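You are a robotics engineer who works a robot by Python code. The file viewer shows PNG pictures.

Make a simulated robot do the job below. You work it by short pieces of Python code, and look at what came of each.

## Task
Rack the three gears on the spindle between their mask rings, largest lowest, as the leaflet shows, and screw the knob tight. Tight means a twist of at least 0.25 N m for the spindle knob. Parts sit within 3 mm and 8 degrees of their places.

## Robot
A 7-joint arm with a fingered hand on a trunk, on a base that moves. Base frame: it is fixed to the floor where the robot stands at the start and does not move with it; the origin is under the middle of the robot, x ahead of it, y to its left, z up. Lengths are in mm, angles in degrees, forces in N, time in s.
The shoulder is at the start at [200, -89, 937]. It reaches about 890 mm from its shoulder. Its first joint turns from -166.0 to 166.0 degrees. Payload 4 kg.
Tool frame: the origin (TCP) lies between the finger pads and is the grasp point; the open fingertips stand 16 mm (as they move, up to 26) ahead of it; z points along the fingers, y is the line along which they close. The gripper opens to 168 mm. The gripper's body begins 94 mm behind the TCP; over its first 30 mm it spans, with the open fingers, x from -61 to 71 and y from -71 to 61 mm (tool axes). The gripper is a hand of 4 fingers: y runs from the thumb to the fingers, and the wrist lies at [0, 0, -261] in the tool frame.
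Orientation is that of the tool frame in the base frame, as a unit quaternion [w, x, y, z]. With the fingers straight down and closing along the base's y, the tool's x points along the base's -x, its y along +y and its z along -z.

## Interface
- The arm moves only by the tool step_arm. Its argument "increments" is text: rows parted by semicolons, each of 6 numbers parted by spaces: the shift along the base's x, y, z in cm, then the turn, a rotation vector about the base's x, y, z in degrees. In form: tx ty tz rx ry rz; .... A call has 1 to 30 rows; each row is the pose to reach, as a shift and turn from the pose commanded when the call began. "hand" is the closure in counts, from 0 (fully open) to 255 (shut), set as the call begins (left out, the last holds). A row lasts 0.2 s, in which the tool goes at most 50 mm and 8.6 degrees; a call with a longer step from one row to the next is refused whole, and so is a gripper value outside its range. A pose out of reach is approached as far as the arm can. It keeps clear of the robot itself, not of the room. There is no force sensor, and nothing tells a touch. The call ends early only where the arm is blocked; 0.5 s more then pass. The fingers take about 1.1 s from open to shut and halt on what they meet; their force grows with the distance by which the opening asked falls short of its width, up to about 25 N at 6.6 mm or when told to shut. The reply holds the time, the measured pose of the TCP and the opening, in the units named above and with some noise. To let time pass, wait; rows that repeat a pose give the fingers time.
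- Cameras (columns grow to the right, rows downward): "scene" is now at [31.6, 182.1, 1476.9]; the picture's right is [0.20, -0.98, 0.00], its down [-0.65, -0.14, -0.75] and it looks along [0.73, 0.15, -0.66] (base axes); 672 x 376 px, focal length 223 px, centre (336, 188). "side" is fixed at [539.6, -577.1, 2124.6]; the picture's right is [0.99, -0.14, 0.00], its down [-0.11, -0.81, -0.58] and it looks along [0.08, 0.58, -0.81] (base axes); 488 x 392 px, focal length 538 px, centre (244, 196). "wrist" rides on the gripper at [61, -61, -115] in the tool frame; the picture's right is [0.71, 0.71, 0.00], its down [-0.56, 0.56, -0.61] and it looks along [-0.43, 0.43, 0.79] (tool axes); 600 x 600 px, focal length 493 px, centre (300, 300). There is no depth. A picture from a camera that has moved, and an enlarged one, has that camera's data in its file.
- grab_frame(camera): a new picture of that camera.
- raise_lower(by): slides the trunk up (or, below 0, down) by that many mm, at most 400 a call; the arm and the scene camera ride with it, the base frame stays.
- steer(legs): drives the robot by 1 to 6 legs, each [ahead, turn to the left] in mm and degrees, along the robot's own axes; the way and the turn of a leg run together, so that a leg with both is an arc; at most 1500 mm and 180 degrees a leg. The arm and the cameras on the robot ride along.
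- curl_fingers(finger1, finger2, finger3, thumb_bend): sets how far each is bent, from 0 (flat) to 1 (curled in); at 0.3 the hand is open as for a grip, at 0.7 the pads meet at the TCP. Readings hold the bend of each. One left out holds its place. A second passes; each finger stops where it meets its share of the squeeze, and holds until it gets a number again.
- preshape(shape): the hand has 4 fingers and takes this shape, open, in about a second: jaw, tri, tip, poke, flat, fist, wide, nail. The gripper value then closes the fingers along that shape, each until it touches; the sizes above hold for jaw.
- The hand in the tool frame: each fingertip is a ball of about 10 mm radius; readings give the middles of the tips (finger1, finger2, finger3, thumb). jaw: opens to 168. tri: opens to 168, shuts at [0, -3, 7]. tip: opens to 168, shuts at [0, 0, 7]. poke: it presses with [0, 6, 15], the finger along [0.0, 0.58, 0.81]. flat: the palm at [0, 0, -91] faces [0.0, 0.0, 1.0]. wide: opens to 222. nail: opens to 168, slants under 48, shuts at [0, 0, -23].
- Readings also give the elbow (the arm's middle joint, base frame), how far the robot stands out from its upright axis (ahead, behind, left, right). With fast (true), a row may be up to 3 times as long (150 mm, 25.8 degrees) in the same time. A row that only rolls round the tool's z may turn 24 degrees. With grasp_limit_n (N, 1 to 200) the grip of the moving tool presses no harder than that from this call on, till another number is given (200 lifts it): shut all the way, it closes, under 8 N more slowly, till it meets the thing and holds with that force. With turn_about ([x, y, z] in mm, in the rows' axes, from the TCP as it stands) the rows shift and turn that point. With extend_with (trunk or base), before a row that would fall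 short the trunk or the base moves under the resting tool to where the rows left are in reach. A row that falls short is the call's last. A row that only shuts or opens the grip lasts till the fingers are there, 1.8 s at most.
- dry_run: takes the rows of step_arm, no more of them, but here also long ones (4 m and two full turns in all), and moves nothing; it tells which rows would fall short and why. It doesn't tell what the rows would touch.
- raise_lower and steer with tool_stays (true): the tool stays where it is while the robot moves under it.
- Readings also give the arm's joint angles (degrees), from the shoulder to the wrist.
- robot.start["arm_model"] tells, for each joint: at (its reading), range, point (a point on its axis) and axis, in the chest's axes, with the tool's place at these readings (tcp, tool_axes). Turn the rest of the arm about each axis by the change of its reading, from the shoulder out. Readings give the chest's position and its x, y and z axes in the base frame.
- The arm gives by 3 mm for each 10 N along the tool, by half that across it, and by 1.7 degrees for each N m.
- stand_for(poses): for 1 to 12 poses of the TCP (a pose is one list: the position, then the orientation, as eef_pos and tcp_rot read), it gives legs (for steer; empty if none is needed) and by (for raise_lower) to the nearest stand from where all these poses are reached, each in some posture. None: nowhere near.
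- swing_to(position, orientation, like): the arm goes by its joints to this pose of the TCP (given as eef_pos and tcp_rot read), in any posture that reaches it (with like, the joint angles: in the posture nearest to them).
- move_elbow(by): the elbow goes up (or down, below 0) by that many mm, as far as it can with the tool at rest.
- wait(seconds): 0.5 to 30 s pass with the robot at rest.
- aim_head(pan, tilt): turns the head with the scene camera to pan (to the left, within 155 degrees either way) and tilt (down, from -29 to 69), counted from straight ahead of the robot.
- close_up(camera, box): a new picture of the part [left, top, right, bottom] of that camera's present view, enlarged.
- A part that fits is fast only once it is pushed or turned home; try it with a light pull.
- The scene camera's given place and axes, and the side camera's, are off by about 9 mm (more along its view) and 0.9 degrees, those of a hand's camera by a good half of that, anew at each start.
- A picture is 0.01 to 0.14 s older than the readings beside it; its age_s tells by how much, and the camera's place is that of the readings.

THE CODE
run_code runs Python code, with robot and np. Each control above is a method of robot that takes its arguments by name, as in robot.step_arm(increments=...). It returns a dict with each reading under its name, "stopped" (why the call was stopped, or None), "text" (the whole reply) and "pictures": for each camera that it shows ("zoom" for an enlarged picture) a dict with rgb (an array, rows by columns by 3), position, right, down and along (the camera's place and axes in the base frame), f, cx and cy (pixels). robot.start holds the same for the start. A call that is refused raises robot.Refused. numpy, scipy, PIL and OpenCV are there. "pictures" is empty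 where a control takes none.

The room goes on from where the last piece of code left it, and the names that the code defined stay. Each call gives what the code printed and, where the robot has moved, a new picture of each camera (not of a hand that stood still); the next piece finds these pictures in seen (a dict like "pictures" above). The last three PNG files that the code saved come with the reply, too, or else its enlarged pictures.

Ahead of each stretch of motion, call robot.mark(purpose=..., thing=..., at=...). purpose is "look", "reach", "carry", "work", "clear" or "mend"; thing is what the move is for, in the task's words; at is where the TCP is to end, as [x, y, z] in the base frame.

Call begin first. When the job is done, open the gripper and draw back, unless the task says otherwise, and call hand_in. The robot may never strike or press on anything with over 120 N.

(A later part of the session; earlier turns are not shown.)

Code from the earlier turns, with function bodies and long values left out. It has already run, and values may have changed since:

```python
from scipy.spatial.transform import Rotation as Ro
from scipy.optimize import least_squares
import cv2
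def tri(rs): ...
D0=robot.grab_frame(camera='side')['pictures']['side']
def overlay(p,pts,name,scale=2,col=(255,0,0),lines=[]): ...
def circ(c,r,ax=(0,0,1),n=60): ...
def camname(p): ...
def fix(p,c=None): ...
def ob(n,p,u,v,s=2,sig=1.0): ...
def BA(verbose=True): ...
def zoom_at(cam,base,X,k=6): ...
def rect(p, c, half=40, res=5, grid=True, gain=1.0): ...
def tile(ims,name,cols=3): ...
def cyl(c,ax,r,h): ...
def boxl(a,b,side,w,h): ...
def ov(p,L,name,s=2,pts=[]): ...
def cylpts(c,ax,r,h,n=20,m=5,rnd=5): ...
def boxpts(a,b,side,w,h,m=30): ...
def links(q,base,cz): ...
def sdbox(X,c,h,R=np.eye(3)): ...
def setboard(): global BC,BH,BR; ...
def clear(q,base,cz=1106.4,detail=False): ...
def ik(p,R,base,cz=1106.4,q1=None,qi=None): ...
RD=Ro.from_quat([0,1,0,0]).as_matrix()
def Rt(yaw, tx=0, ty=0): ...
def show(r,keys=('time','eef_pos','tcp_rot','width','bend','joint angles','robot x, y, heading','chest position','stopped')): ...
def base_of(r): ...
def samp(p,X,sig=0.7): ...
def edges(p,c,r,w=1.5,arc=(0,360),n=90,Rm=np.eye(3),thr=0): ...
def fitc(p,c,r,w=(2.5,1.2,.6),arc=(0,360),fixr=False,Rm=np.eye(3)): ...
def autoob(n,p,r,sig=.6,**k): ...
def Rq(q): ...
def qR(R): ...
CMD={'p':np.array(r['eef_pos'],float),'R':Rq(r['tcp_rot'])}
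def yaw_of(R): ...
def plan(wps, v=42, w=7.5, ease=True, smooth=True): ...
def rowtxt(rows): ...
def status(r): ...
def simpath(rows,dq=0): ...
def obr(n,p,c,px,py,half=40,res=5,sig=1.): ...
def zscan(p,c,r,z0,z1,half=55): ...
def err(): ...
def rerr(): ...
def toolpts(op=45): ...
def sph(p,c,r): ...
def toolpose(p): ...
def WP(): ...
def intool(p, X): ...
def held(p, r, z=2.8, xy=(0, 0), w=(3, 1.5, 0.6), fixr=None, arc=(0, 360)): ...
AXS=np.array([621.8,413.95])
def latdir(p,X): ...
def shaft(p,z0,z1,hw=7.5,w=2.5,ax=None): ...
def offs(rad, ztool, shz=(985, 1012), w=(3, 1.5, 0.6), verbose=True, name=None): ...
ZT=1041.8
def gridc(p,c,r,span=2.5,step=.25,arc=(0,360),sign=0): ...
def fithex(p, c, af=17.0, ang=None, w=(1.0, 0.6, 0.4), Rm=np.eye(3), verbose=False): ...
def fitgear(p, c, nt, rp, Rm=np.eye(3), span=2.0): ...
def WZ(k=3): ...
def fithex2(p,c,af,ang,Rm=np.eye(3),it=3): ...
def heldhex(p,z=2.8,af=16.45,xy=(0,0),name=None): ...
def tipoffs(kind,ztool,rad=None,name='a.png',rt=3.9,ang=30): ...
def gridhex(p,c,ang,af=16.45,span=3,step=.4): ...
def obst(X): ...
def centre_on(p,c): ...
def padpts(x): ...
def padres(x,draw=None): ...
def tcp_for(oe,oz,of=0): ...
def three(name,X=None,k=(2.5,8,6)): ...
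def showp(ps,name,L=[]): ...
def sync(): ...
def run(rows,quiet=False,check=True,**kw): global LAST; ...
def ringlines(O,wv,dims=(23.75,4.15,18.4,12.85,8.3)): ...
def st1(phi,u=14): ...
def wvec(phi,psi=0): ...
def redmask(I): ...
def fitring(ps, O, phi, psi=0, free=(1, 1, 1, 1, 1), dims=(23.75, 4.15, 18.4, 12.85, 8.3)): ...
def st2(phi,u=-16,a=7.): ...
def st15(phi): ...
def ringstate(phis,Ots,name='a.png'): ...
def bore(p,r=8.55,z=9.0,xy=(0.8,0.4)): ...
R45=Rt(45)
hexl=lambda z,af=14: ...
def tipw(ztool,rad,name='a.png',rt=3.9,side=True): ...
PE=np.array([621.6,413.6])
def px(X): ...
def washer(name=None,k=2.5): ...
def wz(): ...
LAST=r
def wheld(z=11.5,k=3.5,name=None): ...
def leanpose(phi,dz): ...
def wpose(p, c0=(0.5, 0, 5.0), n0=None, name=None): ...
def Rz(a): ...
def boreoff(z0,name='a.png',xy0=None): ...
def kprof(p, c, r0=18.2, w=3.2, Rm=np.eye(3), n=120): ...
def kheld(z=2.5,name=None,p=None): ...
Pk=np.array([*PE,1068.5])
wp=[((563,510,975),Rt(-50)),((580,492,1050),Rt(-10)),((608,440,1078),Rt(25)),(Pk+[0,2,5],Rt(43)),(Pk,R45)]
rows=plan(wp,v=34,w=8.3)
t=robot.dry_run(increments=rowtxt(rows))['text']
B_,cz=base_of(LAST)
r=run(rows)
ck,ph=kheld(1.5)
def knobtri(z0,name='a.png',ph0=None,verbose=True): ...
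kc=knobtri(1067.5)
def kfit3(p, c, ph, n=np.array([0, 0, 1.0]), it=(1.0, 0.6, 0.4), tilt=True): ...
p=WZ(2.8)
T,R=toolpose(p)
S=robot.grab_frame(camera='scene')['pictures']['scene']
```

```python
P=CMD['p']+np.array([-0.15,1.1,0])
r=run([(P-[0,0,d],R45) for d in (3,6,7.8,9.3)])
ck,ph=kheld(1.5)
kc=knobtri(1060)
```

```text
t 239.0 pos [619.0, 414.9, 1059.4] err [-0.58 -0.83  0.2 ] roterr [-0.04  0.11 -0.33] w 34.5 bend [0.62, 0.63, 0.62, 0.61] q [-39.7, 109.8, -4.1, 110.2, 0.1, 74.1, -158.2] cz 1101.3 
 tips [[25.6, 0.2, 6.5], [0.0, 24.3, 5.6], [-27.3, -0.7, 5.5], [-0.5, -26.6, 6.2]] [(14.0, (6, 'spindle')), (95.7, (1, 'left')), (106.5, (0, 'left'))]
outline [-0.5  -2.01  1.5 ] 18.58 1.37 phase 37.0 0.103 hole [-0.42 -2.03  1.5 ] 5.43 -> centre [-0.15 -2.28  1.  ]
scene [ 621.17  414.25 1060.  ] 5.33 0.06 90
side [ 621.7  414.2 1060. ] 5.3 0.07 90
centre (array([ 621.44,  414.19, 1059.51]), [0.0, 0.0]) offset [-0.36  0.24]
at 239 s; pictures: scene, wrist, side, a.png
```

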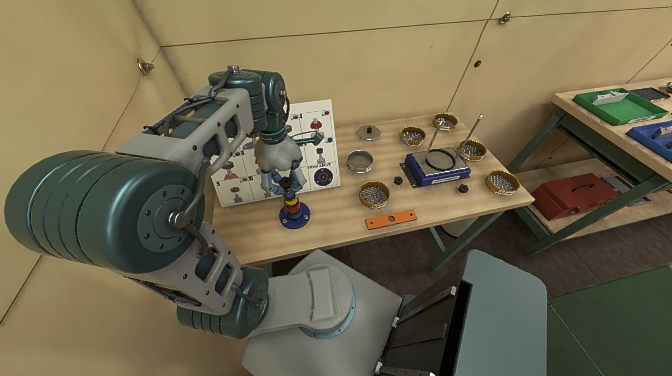

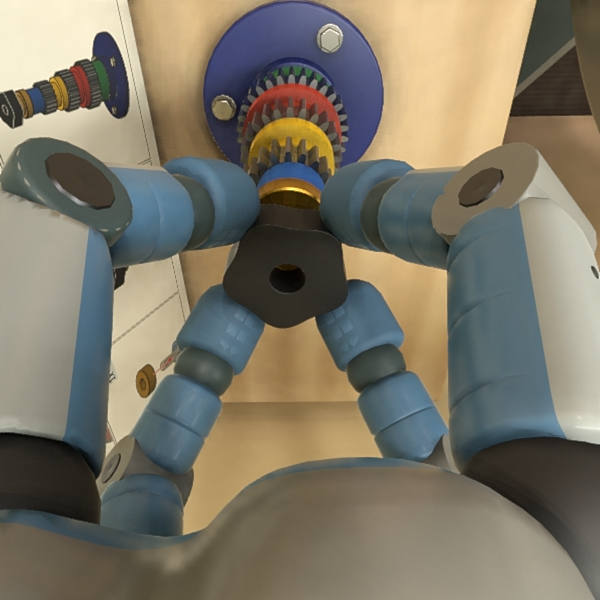

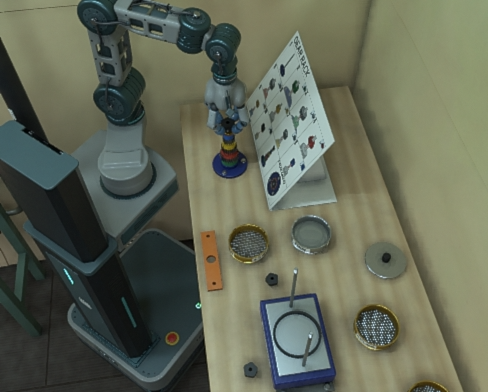

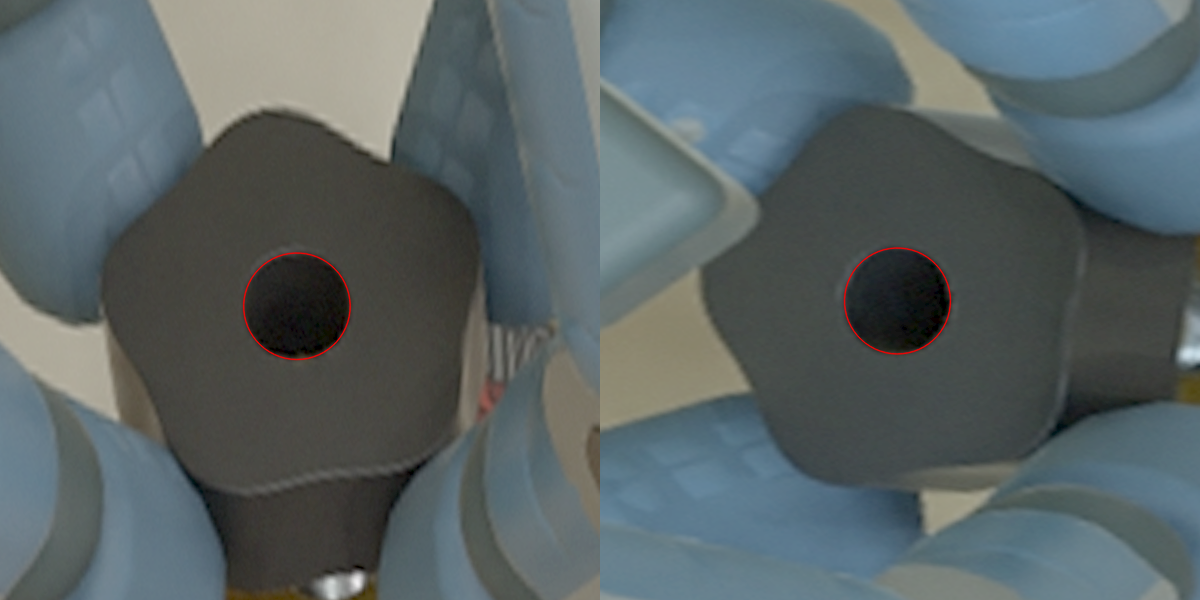

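```python
P=CMD['p']+np.array([0.3,-0.2,0])
r=run([(P-[0,0,d],R45) for d in (1.3,2.5)])
ck,ph=kheld(1.5)
kc=knobtri(1057.5)
```

```text
t 239.9 pos [619.8, 414.8, 1056.3] err [-0.08 -0.73 -0.4 ] roterr [-0.04  0.11 -0.33] w 34.4 bend [0.62, 0.63, 0.62, 0.61] q [-39.7, 109.9, -3.9, 110.6, 0.1, 73.5, -158.3] cz 1101.3 
 tips [[25.6, 0.2, 6.5], [0.0, 24.3, 5.6], [-26.7, -0.1, 7.1], [-0.5, -26.6, 6.2]] [(14.1, (6, 'spindle')), (95.6, (1, 'left')), (106.4, (0, 'left'))]
outline [-0.64 -2.08  1.5 ] 18.54 1.35 phase 36.7 0.084 hole [-0.61 -2.08  1.5 ] 5.4 -> centre [-0.48 -2.2   1.25]
scene [ 620.69  413.89 1057.5 ] 5.29 0.09 90
side [ 621.87  413.16 1057.5 ] 5.32 0.07 90
centre (array([ 621.67,  413.9 , 1056.18]), [0.0, 0.0]) offset [-0.13 -0.05]
at 240 s; pictures: scene, wrist, side, a.png
```

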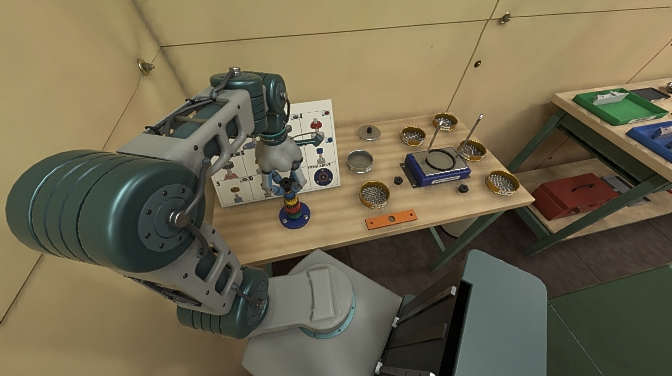

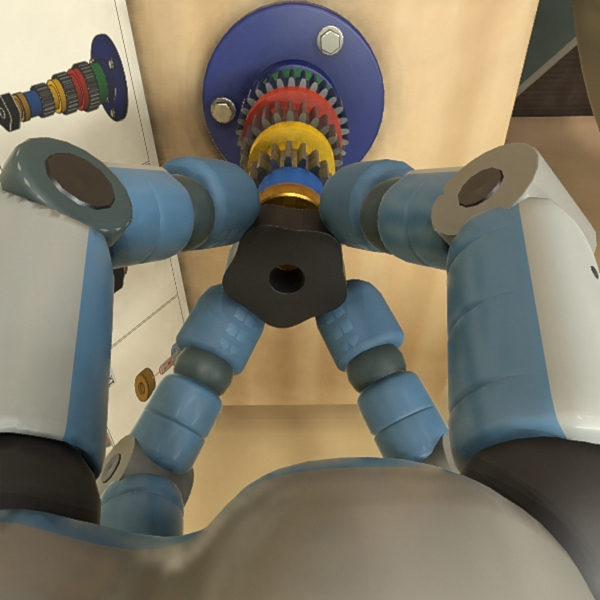

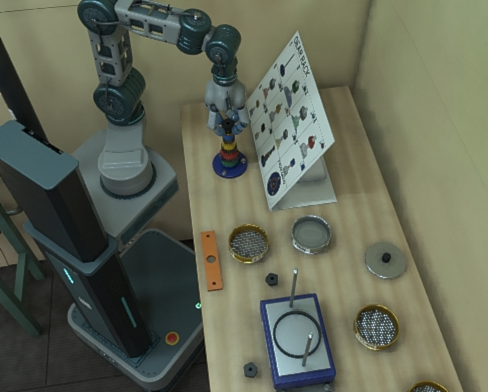

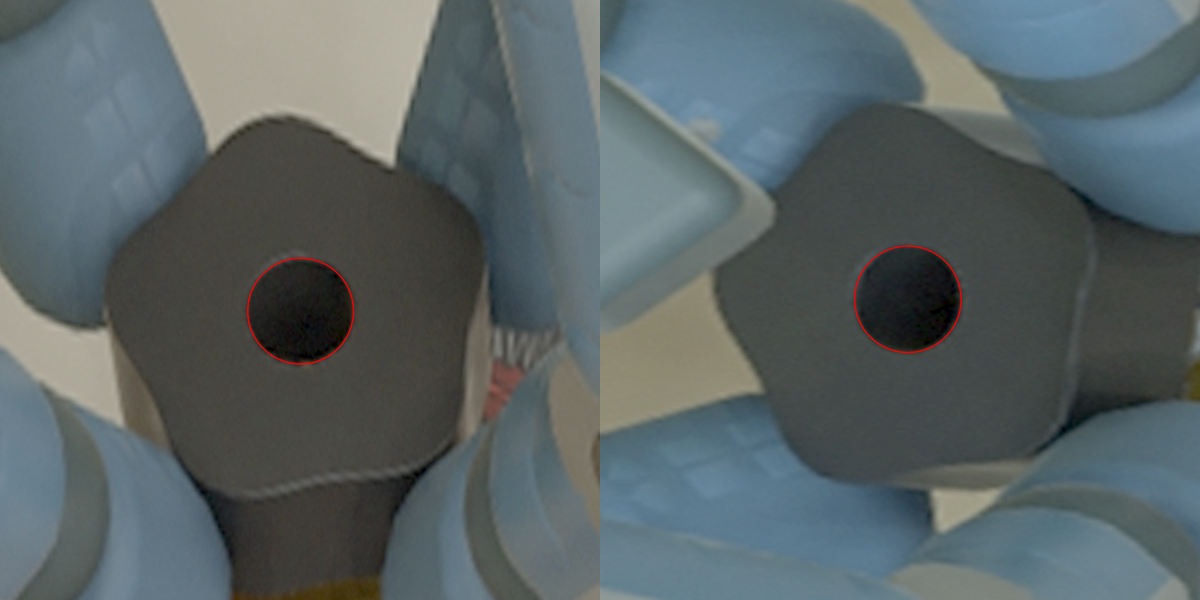

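```python
P=CMD['p'].copy()
r=run([(P-[0,0,d],R45) for d in (1,2)])
ck,ph=kheld(1.5)
kc=knobtri(1055)
```

```text
t 240.8 pos [619.9, 414.9, 1056.0] err [ 0.02 -0.63  1.3 ] roterr [-0.04  0.11 -0.33] w 34.6 bend [0.62, 0.63, 0.62, 0.61] q [-39.7, 109.9, -3.9, 110.7, 0.1, 73.3, -158.2] cz 1101.4 
 tips [[25.6, 0.2, 6.5], [0.0, 24.3, 5.6], [-26.7, -0.1, 7.1], [-0.5, -26.6, 6.2]] [(14.4, (6, 'spindle')), (95.7, (1, 'left')), (106.6, (0, 'left'))]
outline [-0.63 -1.96  1.5 ] 18.59 1.35 phase 36.8 0.075 hole [-0.63 -1.96  1.5 ] 5.42 -> centre [-0.31 -2.26  0.89]
scene [ 623.01  414.1  1055.  ] 5.34 0.07 90
side [ 622.07  415.47 1055.  ] 5.31 0.06 90
centre (array([ 621.7 ,  413.84, 1056.31]), [0.1, 0.1]) offset [-0.1  -0.11]
at 241 s; pictures: scene, wrist, side, a.png
```

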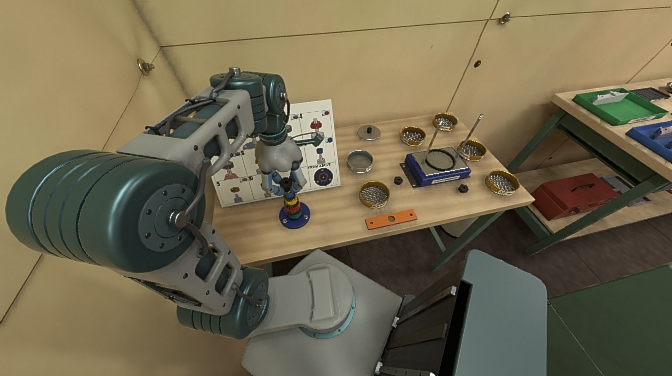

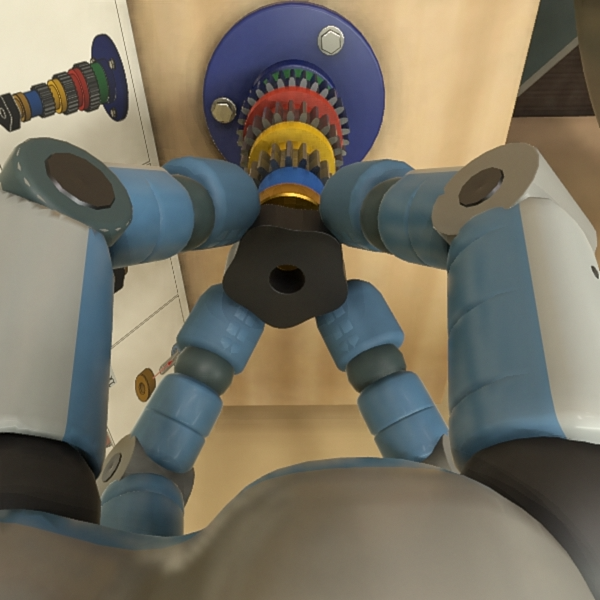

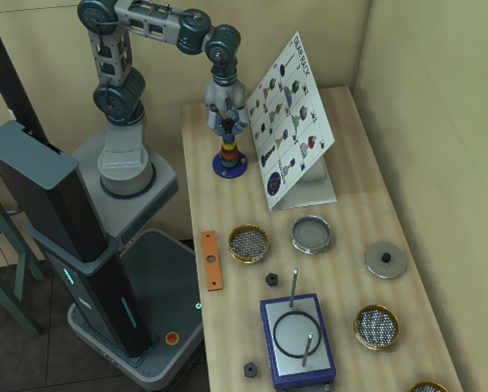

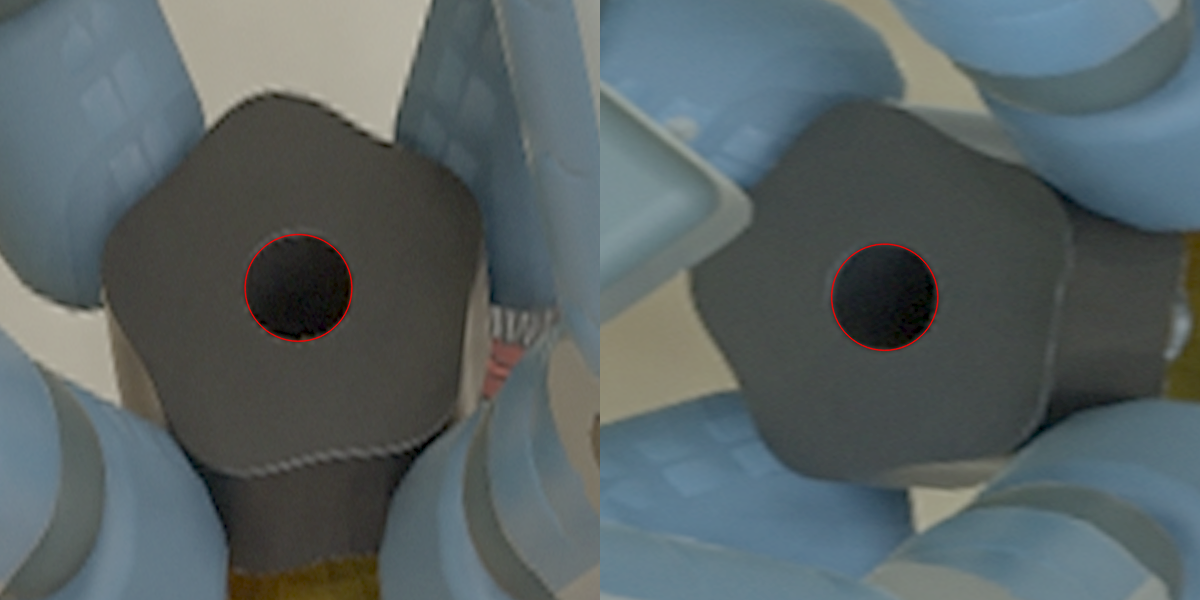

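```python
robot.mark(purpose='work',thing='spindle knob',at=[621.6,413.8,1050])
off=np.array([-0.8,-1.7,0]);AXC=(CMD['p']+R45@off)[:2];print(AXC)
YAW=[45.0]
def stroke(dyaw,dz=0,off=np.zeros(3),step=23.8,**kw):
    n=int(np.ceil(abs(dyaw)/step));z0=CMD['p'][2];y0=YAW[0];rows=[];c0=(CMD['p']+CMD['R']@off)[:2]
    ax=kw.pop('to',c0)
    for i in range(1,n+1):
        R=Rt(y0+dyaw*i/n);c=c0+(ax-c0)*i/n;rows.append((np.array([*(c-(R@off)[:2]),z0+dz*i/n]),R))
    global LAST
    p0=CMD['p'].copy()
    txt=';'.join('%.4f %.4f %.4f 0 0 %.3f'%(*((p-p0)/10),dyaw*(i+1)/n) for i,(p,R) in enumerate(rows))
    t=robot.dry_run(increments=txt)['text']
    if not t.startswith('every row'): raise RuntimeError(t)
    r=robot.step_arm(increments=txt,**kw);LAST=r
    if r['stopped'] or 'out of reach' in r['text']: print(r['text']);raise RuntimeError('stopped')
    CMD['p'],CMD['R']=rows[-1][0].copy(),rows[-1][1].copy();YAW[0]=y0+dyaw;status(r);print(r["joints allow a turn about the tool's z of"]);return r
try:
    r=stroke(-315,-0.6,off,step=22.6)
    ck,ph=kheld(1.5);kc=knobtri(1055)
except robot.Refused as e: print('refused',e)
```

```text
[621.64 414.89]
t 244.1 pos [620.3, 414.8, 1054.4] err [0.36 0.71 0.3 ] roterr [-0.16 -0.   -0.32] w 35.0 bend [0.62, 0.63, 0.62, 0.61] q [-20.2, 92.7, -16.0, 122.6, 0.4, 73.3, 154.2] cz 1101.3 
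 tips [[25.6, 0.2, 6.5], [0.1, 25.0, 5.8], [-26.8, -0.1, 5.8], [-0.5, -26.6, 6.2]] [(14.4, (6, 'spindle')), (105.6, (2, 'left')), (107.8, (1, 'left'))]
[10.0, -330.0]
outline [-0.59 -1.78  1.5 ] 18.61 1.35 phase 37.4 0.042 hole [-0.57 -1.73  1.5 ] 5.48 -> centre [-0.18 -2.09  0.76]
scene [ 623.17  412.38 1055.  ] 5.55 0.17 69
side [ 618.74  417.16 1055.  ] 5.7 0.17 72
centre (array([ 618.11,  411.69, 1060.56]), [0.2, 0.2]) offset [-3.69 -2.26]
at 244 s; pictures: scene, wrist, side, a.png
```

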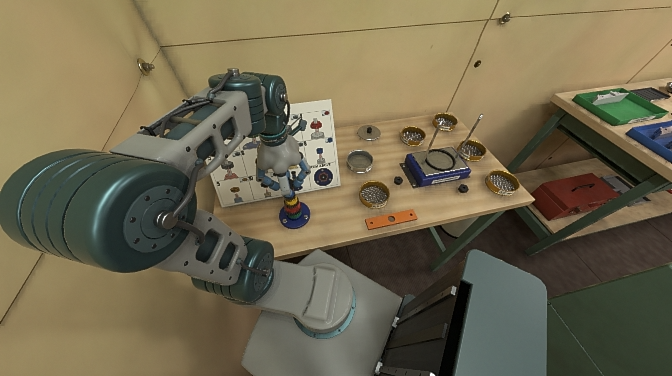

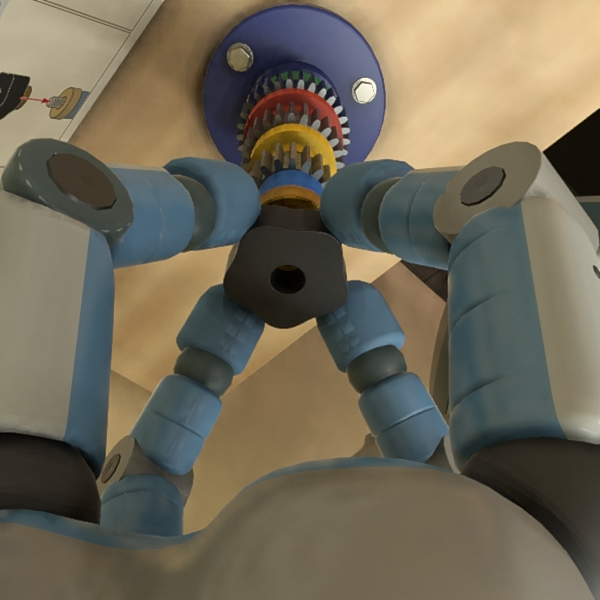

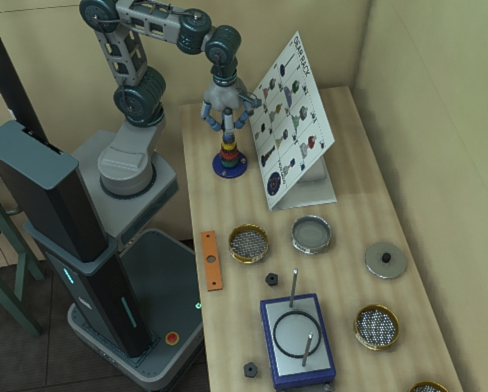

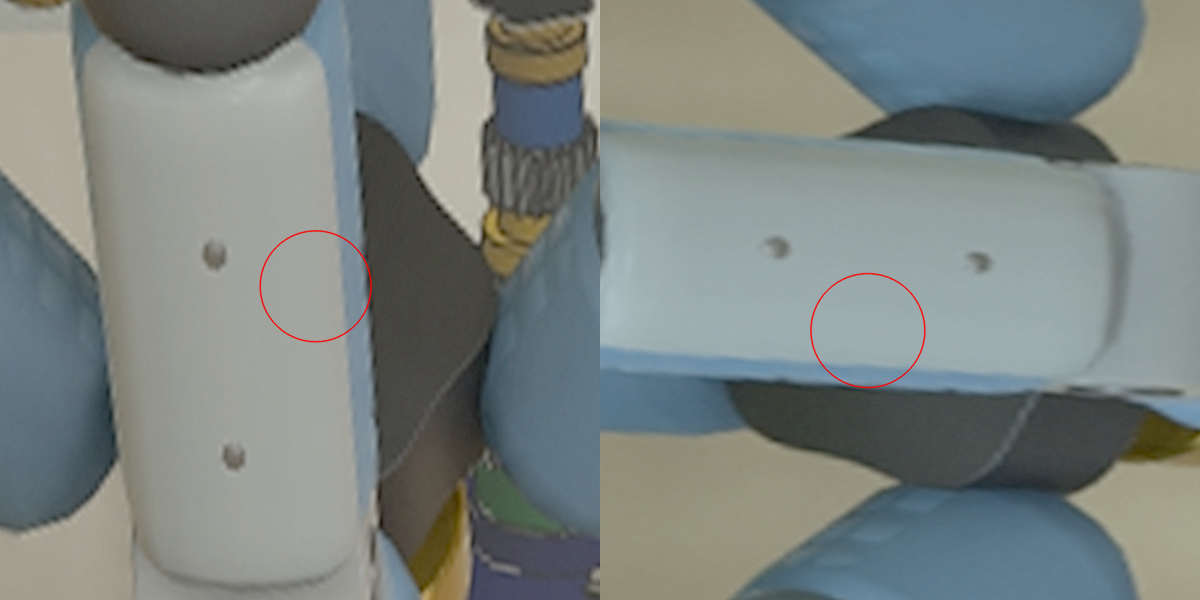

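```python
r=run([(CMD['p'],CMD['R'])],hand=168,quiet=True)
r=stroke(315,0.3,step=22.6,to=np.array([621.6,414.4]))
ck,ph=kheld(1.5);kc=knobtri(1055)
```

```text
t 248.5 pos [621.8, 413.0, 1053.7] err [ 0.2 -1.4 -0.7] roterr [ 0.19 -0.17 -0.08] w 57.4 bend [0.56, 0.56, 0.56, 0.56] q [-41.3, 111.6, -2.6, 109.7, -0.6, 72.9, -157.8] cz 1101.4 
 tips [[38.4, 0.4, 6.6], [0.7, 38.2, 5.7], [-38.8, -0.2, 7.4], [0.4, -39.1, 7.0]] [(16.4, (6, 'spindle')), (95.4, (1, 'left')), (106.3, (0, 'left'))]
[330.0, -20.0]
outline [-0.63  0.5   1.5 ] 18.61 1.38 phase 10.7 0.062 hole [-0.64  0.5   1.5 ] 5.43 -> centre [-0.27  0.15  0.82]
scene [ 621.89  413.9  1055.  ] 5.31 0.07 90
side [ 621.98  414.27 1055.  ] 5.31 0.06 90
centre (array([ 621.69,  413.78, 1055.04]), [0.1, 0.1]) offset [-0.11 -0.17]
at 248 s; pictures: scene, wrist, side, a.png
```

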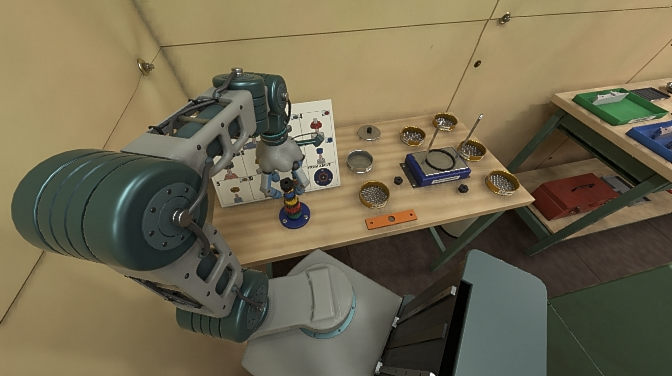

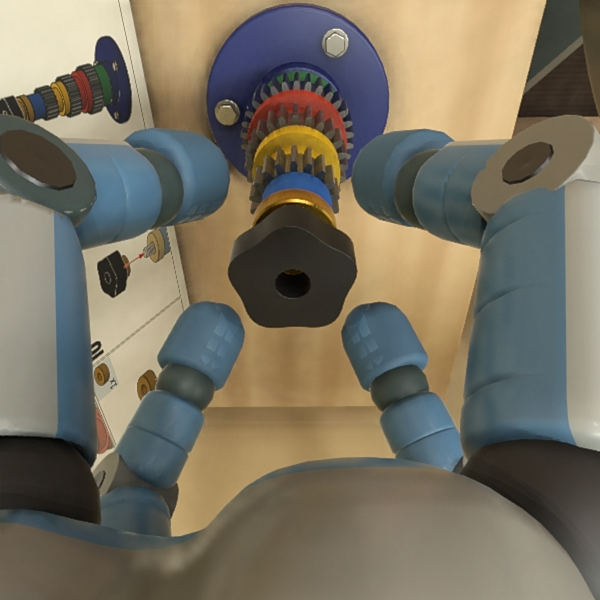

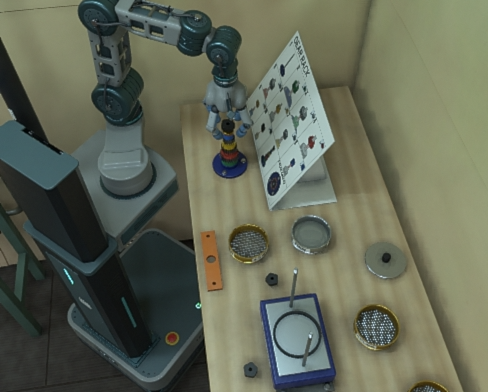

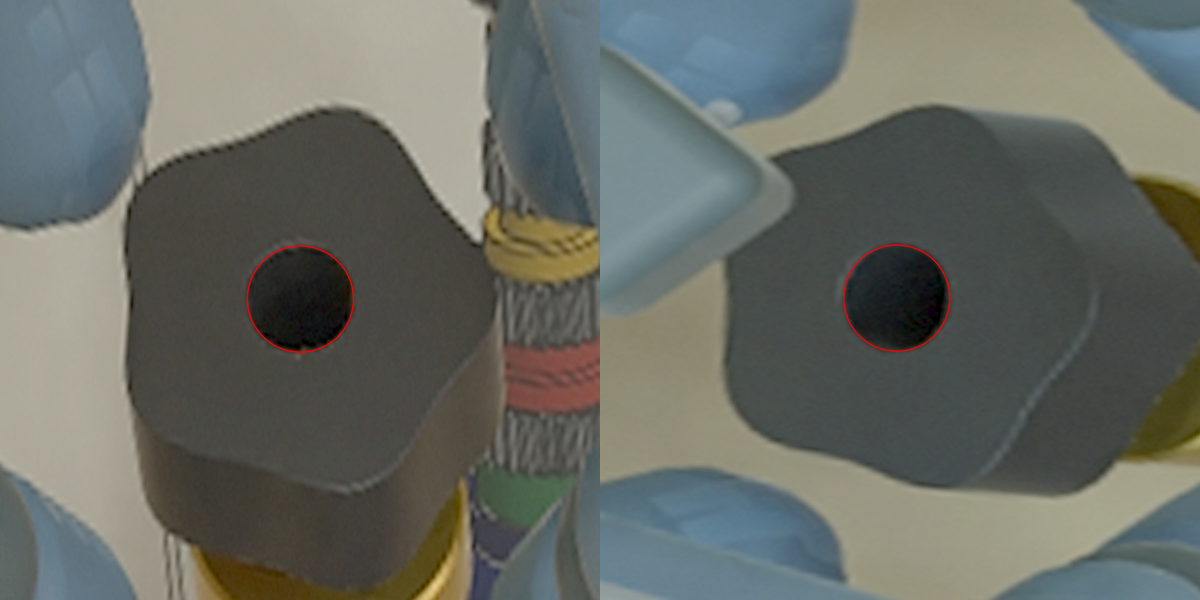

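```python
def turn_stroke(ang=322,force=7,back=True):
    run([(CMD['p'],CMD['R'])],hand=255,grasp_limit_n=force,quiet=True)
    _,p0=kheld(1.5)
    stroke(-ang,-1.5*ang/360,step=23.1)
    _,p1=kheld(1.5);slip=(p1-p0+36)%72-36;print('slip',round(slip,1))
    if abs(slip)>4 or not back: return False
    run([(CMD['p'],CMD['R'])],hand=168,quiet=True)
    stroke(ang,0,step=23.1);return True
for i in range(2):
    ok=turn_stroke()
    if not ok: break
    kc=knobtri(CMD['p'][2]+0.6,verbose=False)
```

```text
outline [-0.3   0.44  1.5 ] 18.63 1.35 phase 10.7 0.062 hole [-0.28  0.46  1.5 ] 5.43 -> centre [0.18 0.01 0.63]
t 253.5 pos [621.7, 414.7, 1052.4] err [ 0.1   0.3  -0.66] roterr [ 0.09  0.08 -0.29] w 32.5 bend [0.62, 0.62, 0.62, 0.63] q [-20.2, 92.8, -15.4, 122.4, -0.2, 73.0, 161.6] cz 1101.3 
 tips [[25.5, -0.3, 7.1], [0.6, 26.5, 6.3], [-25.9, -0.5, 6.1], [0.4, -24.3, 7.1]] [(16.9, (6, 'spindle')), (106.5, (2, 'left')), (107.6, (1, 'left'))]
[10.0, -340.0]
outline [-0.64  0.56  1.5 ] 18.63 1.37 phase 11.0 0.046 hole [-0.64  0.62  1.5 ] 5.47 -> centre [-0.21  0.2   0.68]
slip 0.3
t 258.1 pos [620.1, 414.0, 1052.6] err [-1.5  -0.4  -0.46] roterr [ 0.06  0.15 -0.23] w 57.6 bend [0.56, 0.56, 0.56, 0.56] q [-41.6, 111.3, -2.2, 109.3, 0.1, 73.1, -157.9] cz 1101.5 
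 tips [[38.0, -0.2, 6.6], [-0.6, 38.2, 6.8], [-37.7, -0.2, 6.6], [0.2, -37.7, 7.1]] [(16.0, (6, 'spindle')), (95.5, (1, 'left')), (106.1, (0, 'left'))]
[330.0, -20.0]
centre (array([ 621.7 ,  413.9 , 1053.59]), [0.1, 0.1]) offset [-0.1  -0.05]
outline [0.23 0.03 1.5 ] 18.55 1.43 phase 49.5 0.096 hole [0.27 0.02 1.5 ] 5.42 -> centre [ 0.45 -0.16  1.15]
t 262.8 pos [620.9, 414.7, 1051.9] err [-0.7   0.3   0.18] roterr [-0.08  0.09 -0.54] w 34.0 bend [0.62, 0.62, 0.62, 0.62] q [-20.5, 92.5, -15.2, 122.5, 0.4, 72.8, 161.8] cz 1101.5 
 tips [[26.3, 0.1, 5.3], [-0.3, 27.0, 6.8], [-26.7, 0.0, 7.3], [0.4, -25.0, 5.7]] [(16.1, (6, 'spindle')), (107.4, (2, 'left')), (107.7, (1, 'left'))]
[10.0, -340.0]
outline [0.21 0.18 1.5 ] 18.56 1.36 phase 49.6 0.058 hole [0.21 0.2  1.5 ] 5.46 -> centre [ 0.42 -0.    1.1 ]
slip 0.0
t 267.4 pos [622.2, 414.8, 1051.1] err [ 0.6   0.4  -0.62] roterr [0.11 0.04 0.03] w 57.1 bend [0.56, 0.56, 0.56, 0.56] q [-40.8, 110.6, -2.8, 110.3, 0.0, 72.6, -158.1] cz 1101.6 
 tips [[37.6, 0.2, 6.9], [-0.2, 39.0, 7.1], [-38.0, -0.9, 6.5], [-0.1, -37.3, 6.6]] [(15.2, (6, 'spindle')), (95.6, (1, 'left')), (106.2, (0, 'left'))]
[330.0, -20.0]
centre (array([ 621.68,  413.91, 1052.2 ]), [0.0, 0.0]) offset [-0.12 -0.04]
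at 267 s; pictures: scene, wrist, side, a.png
```

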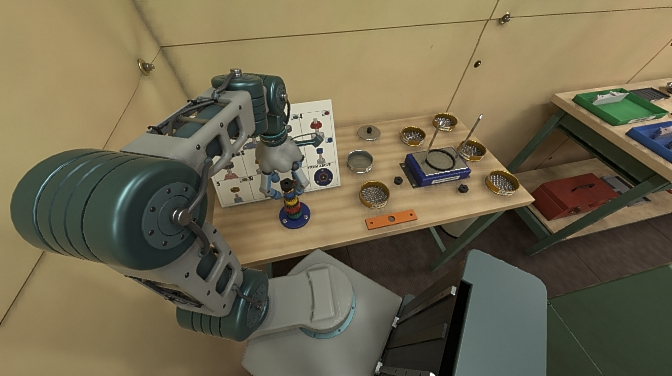

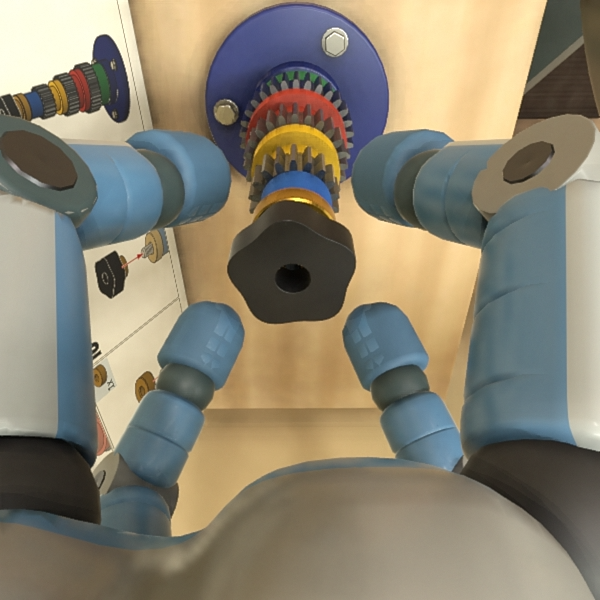

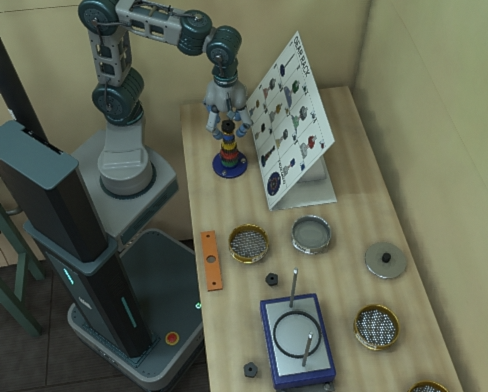

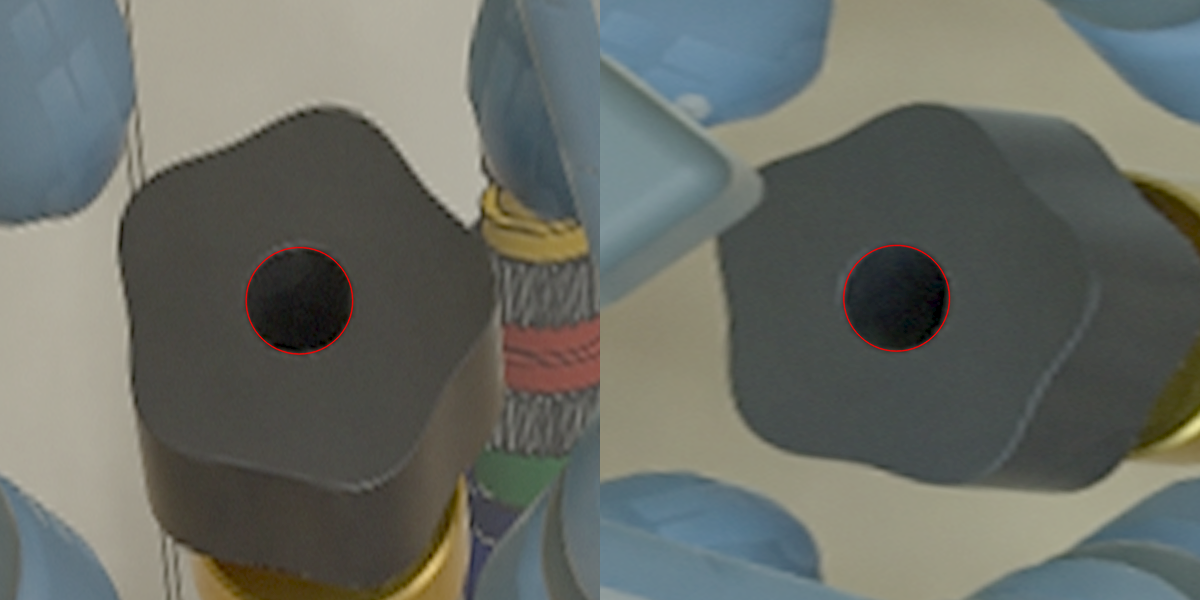

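```python
ok=turn_stroke()
if ok: kc=knobtri(CMD['p'][2]+0.6,verbose=False)
```

```text
outline [ 0.95 -0.54  1.5 ] 18.54 1.35 phase 15.0 0.06 hole [ 0.98 -0.53  1.5 ] 5.42 -> centre [ 1.12 -0.66  1.23]
t 272.1 pos [621.1, 414.5, 1049.5] err [-0.5   0.1  -0.88] roterr [ 0.17  0.15 -0.54] w 35.1 bend [0.62, 0.62, 0.63, 0.61] q [-20.1, 92.6, -15.3, 123.0, -0.3, 72.6, 162.0] cz 1101.6 
 tips [[25.7, 0.4, 5.7], [-0.2, 27.4, 6.0], [-25.0, 0.2, 6.1], [0.4, -26.9, 6.0]] [(15.7, (6, 'spindle')), (106.9, (2, 'left')), (107.7, (1, 'left'))]
[10.0, -340.0]
outline [ 0.42 -0.07  1.5 ] 18.62 1.38 phase 15.0 0.048 hole [ 0.39 -0.02  1.5 ] 5.47 -> centre [ 0.79 -0.41  0.74]
slip 0.0
t 276.5 pos [621.6, 413.5, 1050.2] err [ 0.   -0.9  -0.17] roterr [ 0.21  0.09 -0.08] w 58.5 bend [0.57, 0.56, 0.56, 0.56] q [-41.0, 111.1, -2.4, 110.3, -0.2, 72.3, -157.9] cz 1101.6 
 tips [[37.7, 0.4, 5.9], [0.5, 39.1, 6.8], [-38.4, -0.7, 7.0], [-0.4, -37.9, 6.3]] [(14.9, (6, 'spindle')), (94.0, (1, 'left')), (104.8, (0, 'left'))]
[330.0, -20.0]
centre (array([ 621.68,  413.75, 1051.06]), [0.1, 0.1]) offset [-0.12 -0.2 ]
at 276 s; pictures: scene, wrist, side, a.png
```

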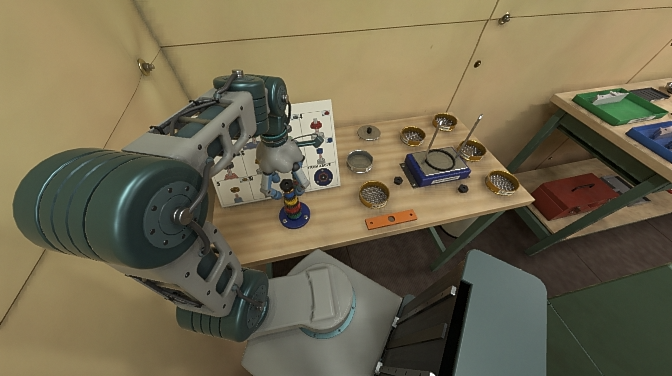

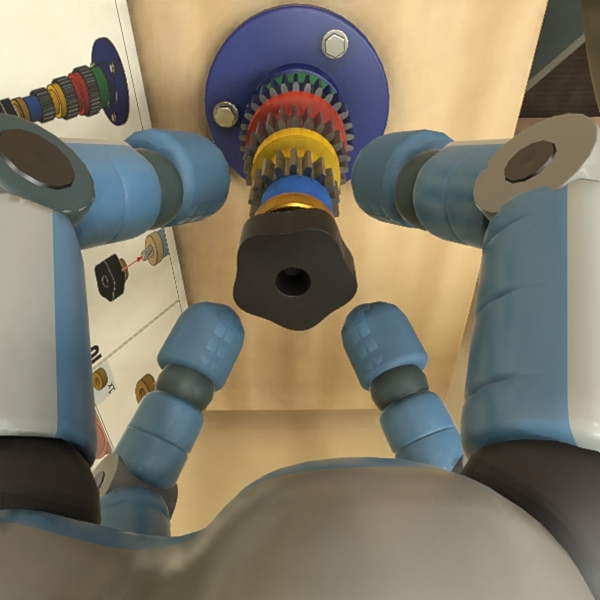

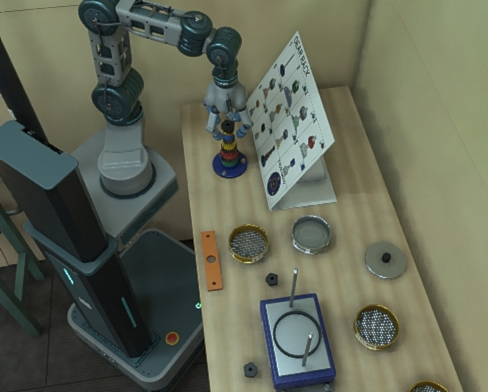

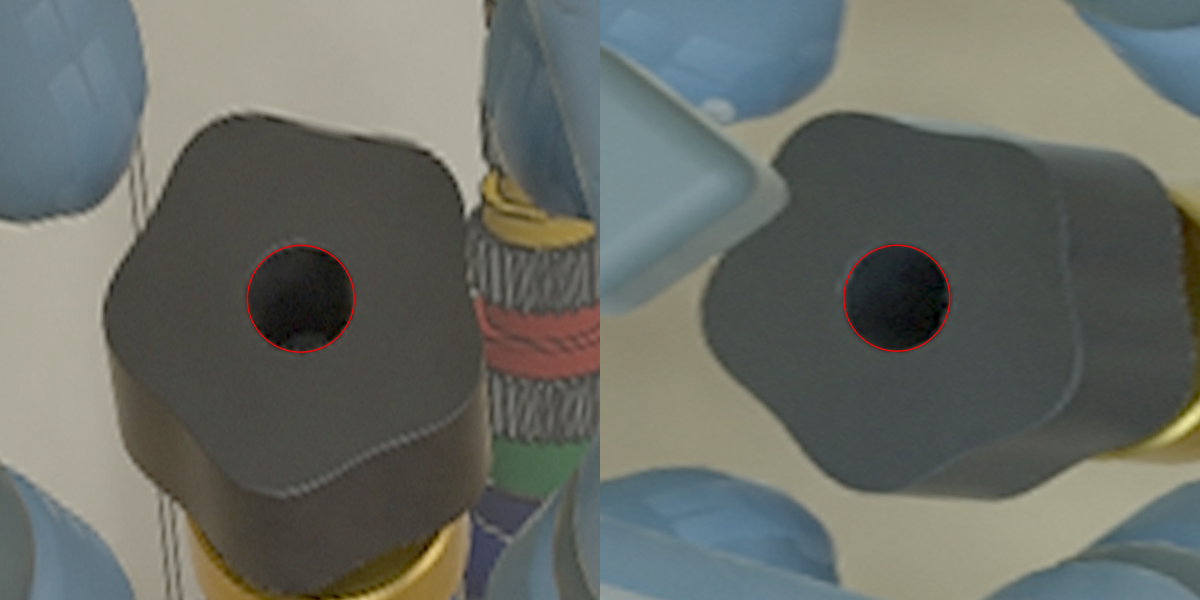

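```python
def yawerr(n=6):
    v=[]
    for i in range(n):
        T,R=toolpose(WP());v.append(Ro.from_matrix(R@CMD['R'].T).as_rotvec(degrees=True)[2])
    return round(float(np.mean(v)),2),round(float(np.std(v)),2)
def kphase():
    p=WZ(2.8);T,R=toolpose(p);Rm=R@RD.T;c=T+R@np.array([0.3,-0.3,1.0]);c,rm,am,ph,e=kprof(p,c,Rm=Rm)
    f=kfit3(p,c,(ph+yaw_of(R))%72,tilt=False);return (f['ph']-yaw_of(R))%72
import io,contextlib
def quiet(f,*a,**k):
    with contextlib.redirect_stdout(io.StringIO()): return f(*a,**k)
run([(CMD['p'],CMD['R'])],hand=255,grasp_limit_n=14,quiet=True)
ph0=kphase();print('start',round(ph0,2),yawerr(),LAST['fingertips'])
LOG=[];tot=0
for a in (115,46,46,46,46):
    r=quiet(stroke,-a,-1.5*a/360,step=23.1);tot+=a
    lag=(kphase()-ph0+36)%72-36;ye=yawerr();LOG.append((tot,lag,ye))
    print(tot,'lag',round(lag,2),'yaw err',ye,'J7',r['joint angles'][6],r['fingertips'])
    if abs(lag)>1.5: break
```

```text
start 52.96 (-0.55, 0.0) [[26.7, -0.7, 6.0], [0.2, 27.7, 6.5], [-25.4, -0.3, 6.0], [0.2, -25.6, 6.2]]
115 lag 1.46 yaw err (-0.26, 0.0) J7 -44.7 [[24.4, -0.4, 6.2], [0.1, 25.8, 6.2], [-25.4, -0.3, 6.0], [0.2, -25.6, 6.2]]
161 lag 2.56 yaw err (-0.22, 0.0) J7 0.9 [[26.4, -0.6, 5.8], [0.1, 25.8, 6.2], [-25.4, -0.3, 6.0], [0.2, -25.6, 6.2]]
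at 280 s; pictures: scene, wrist, side, 813_zoom.png, 822_zoom.png, 831_zoom.png
```

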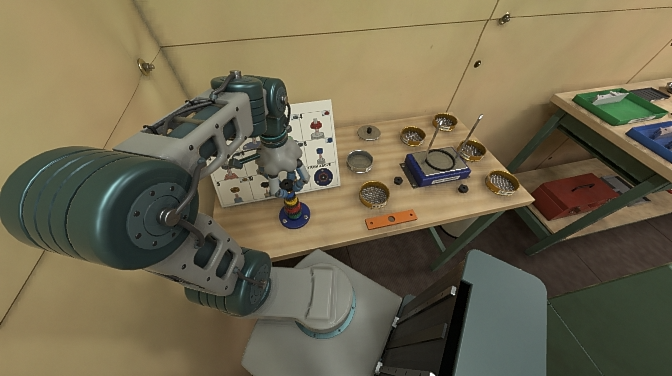

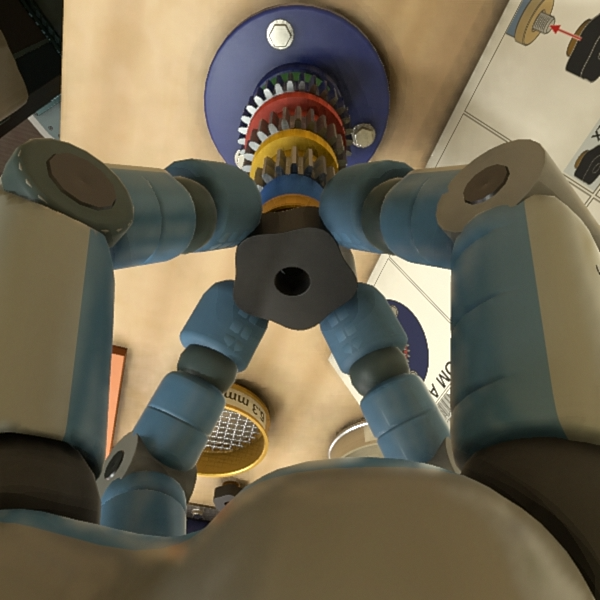

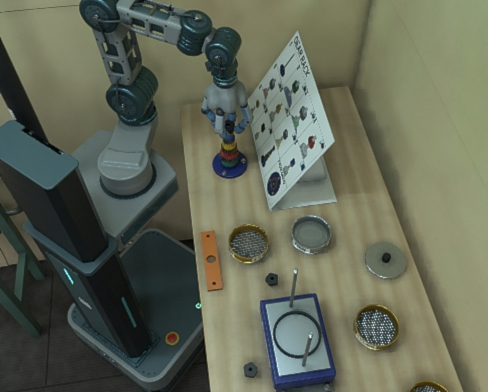

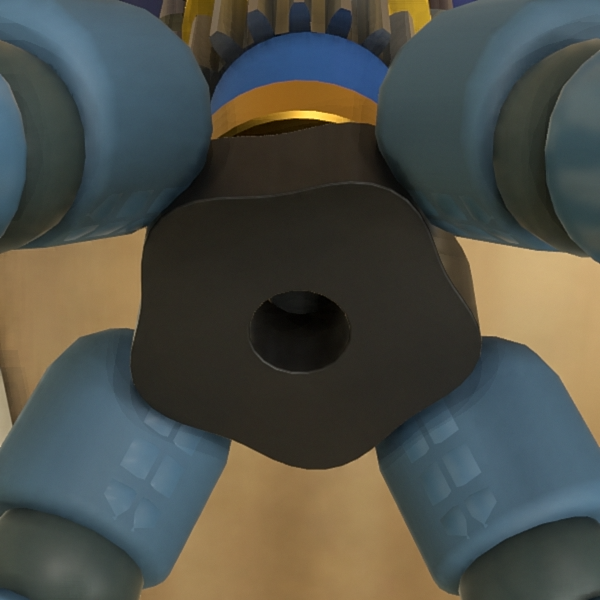

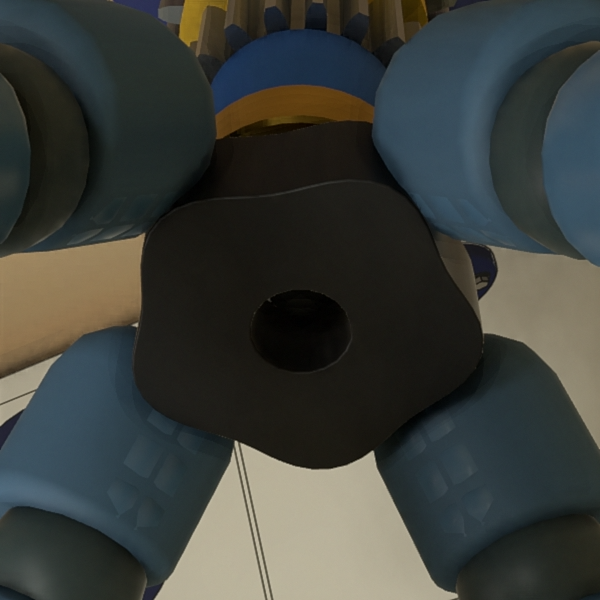

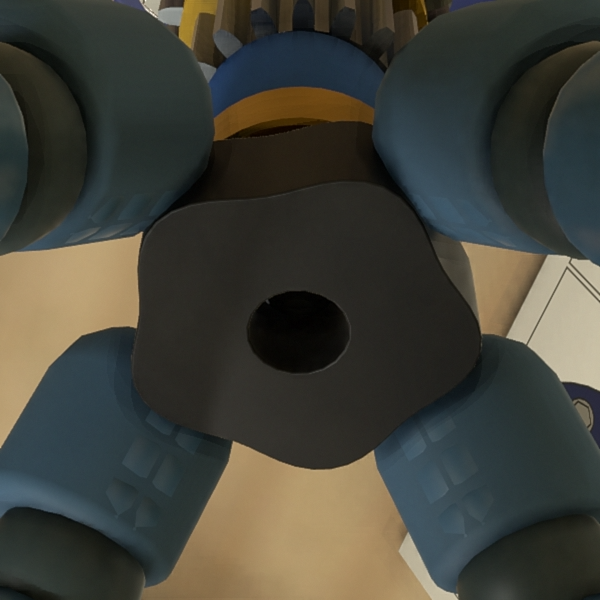

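```python
last=LOG[-1][1]
for a in (23,23,23,23,23,23,23):
    r=quiet(stroke,-a,-1.5*a/360,step=23.1);tot+=a
    lag=(kphase()-ph0+36)%72-36;ye=yawerr(1);LOG.append((tot,lag,ye))
    print(tot,'lag',round(lag,2),'yaw err',ye,'J7',r['joint angles'][6],r['fingertips'])
    if abs(lag-last)>2: break
    last=lag
```

```text
184 lag 3.15 yaw err (-0.35, 0.0) J7 24.1 [[26.4, -0.6, 5.8], [0.1, 25.8, 6.2], [-24.8, 0.5, 6.3], [0.2, -25.6, 6.2]]
207 lag 3.62 yaw err (-0.27, 0.0) J7 46.7 [[24.3, -0.4, 6.8], [0.1, 25.8, 6.2], [-25.9, -0.3, 5.8], [0.2, -25.6, 6.2]]
230 lag 5.38 yaw err (0.06, 0.0) J7 69.3 [[24.3, -0.4, 6.8], [0.1, 25.8, 6.2], [-25.9, -0.3, 5.8], [0.2, -25.6, 6.2]]
253 lag 27.89 yaw err (0.44, 0.0) J7 91.8 [[25.8, -0.3, 5.9], [-0.1, 23.9, 4.8], [-24.2, 0.0, 6.7], [0.2, -25.6, 6.2]]
at 283 s; pictures: scene, wrist, side, 845_zoom.png, 849_zoom.png, 853_zoom.png
```

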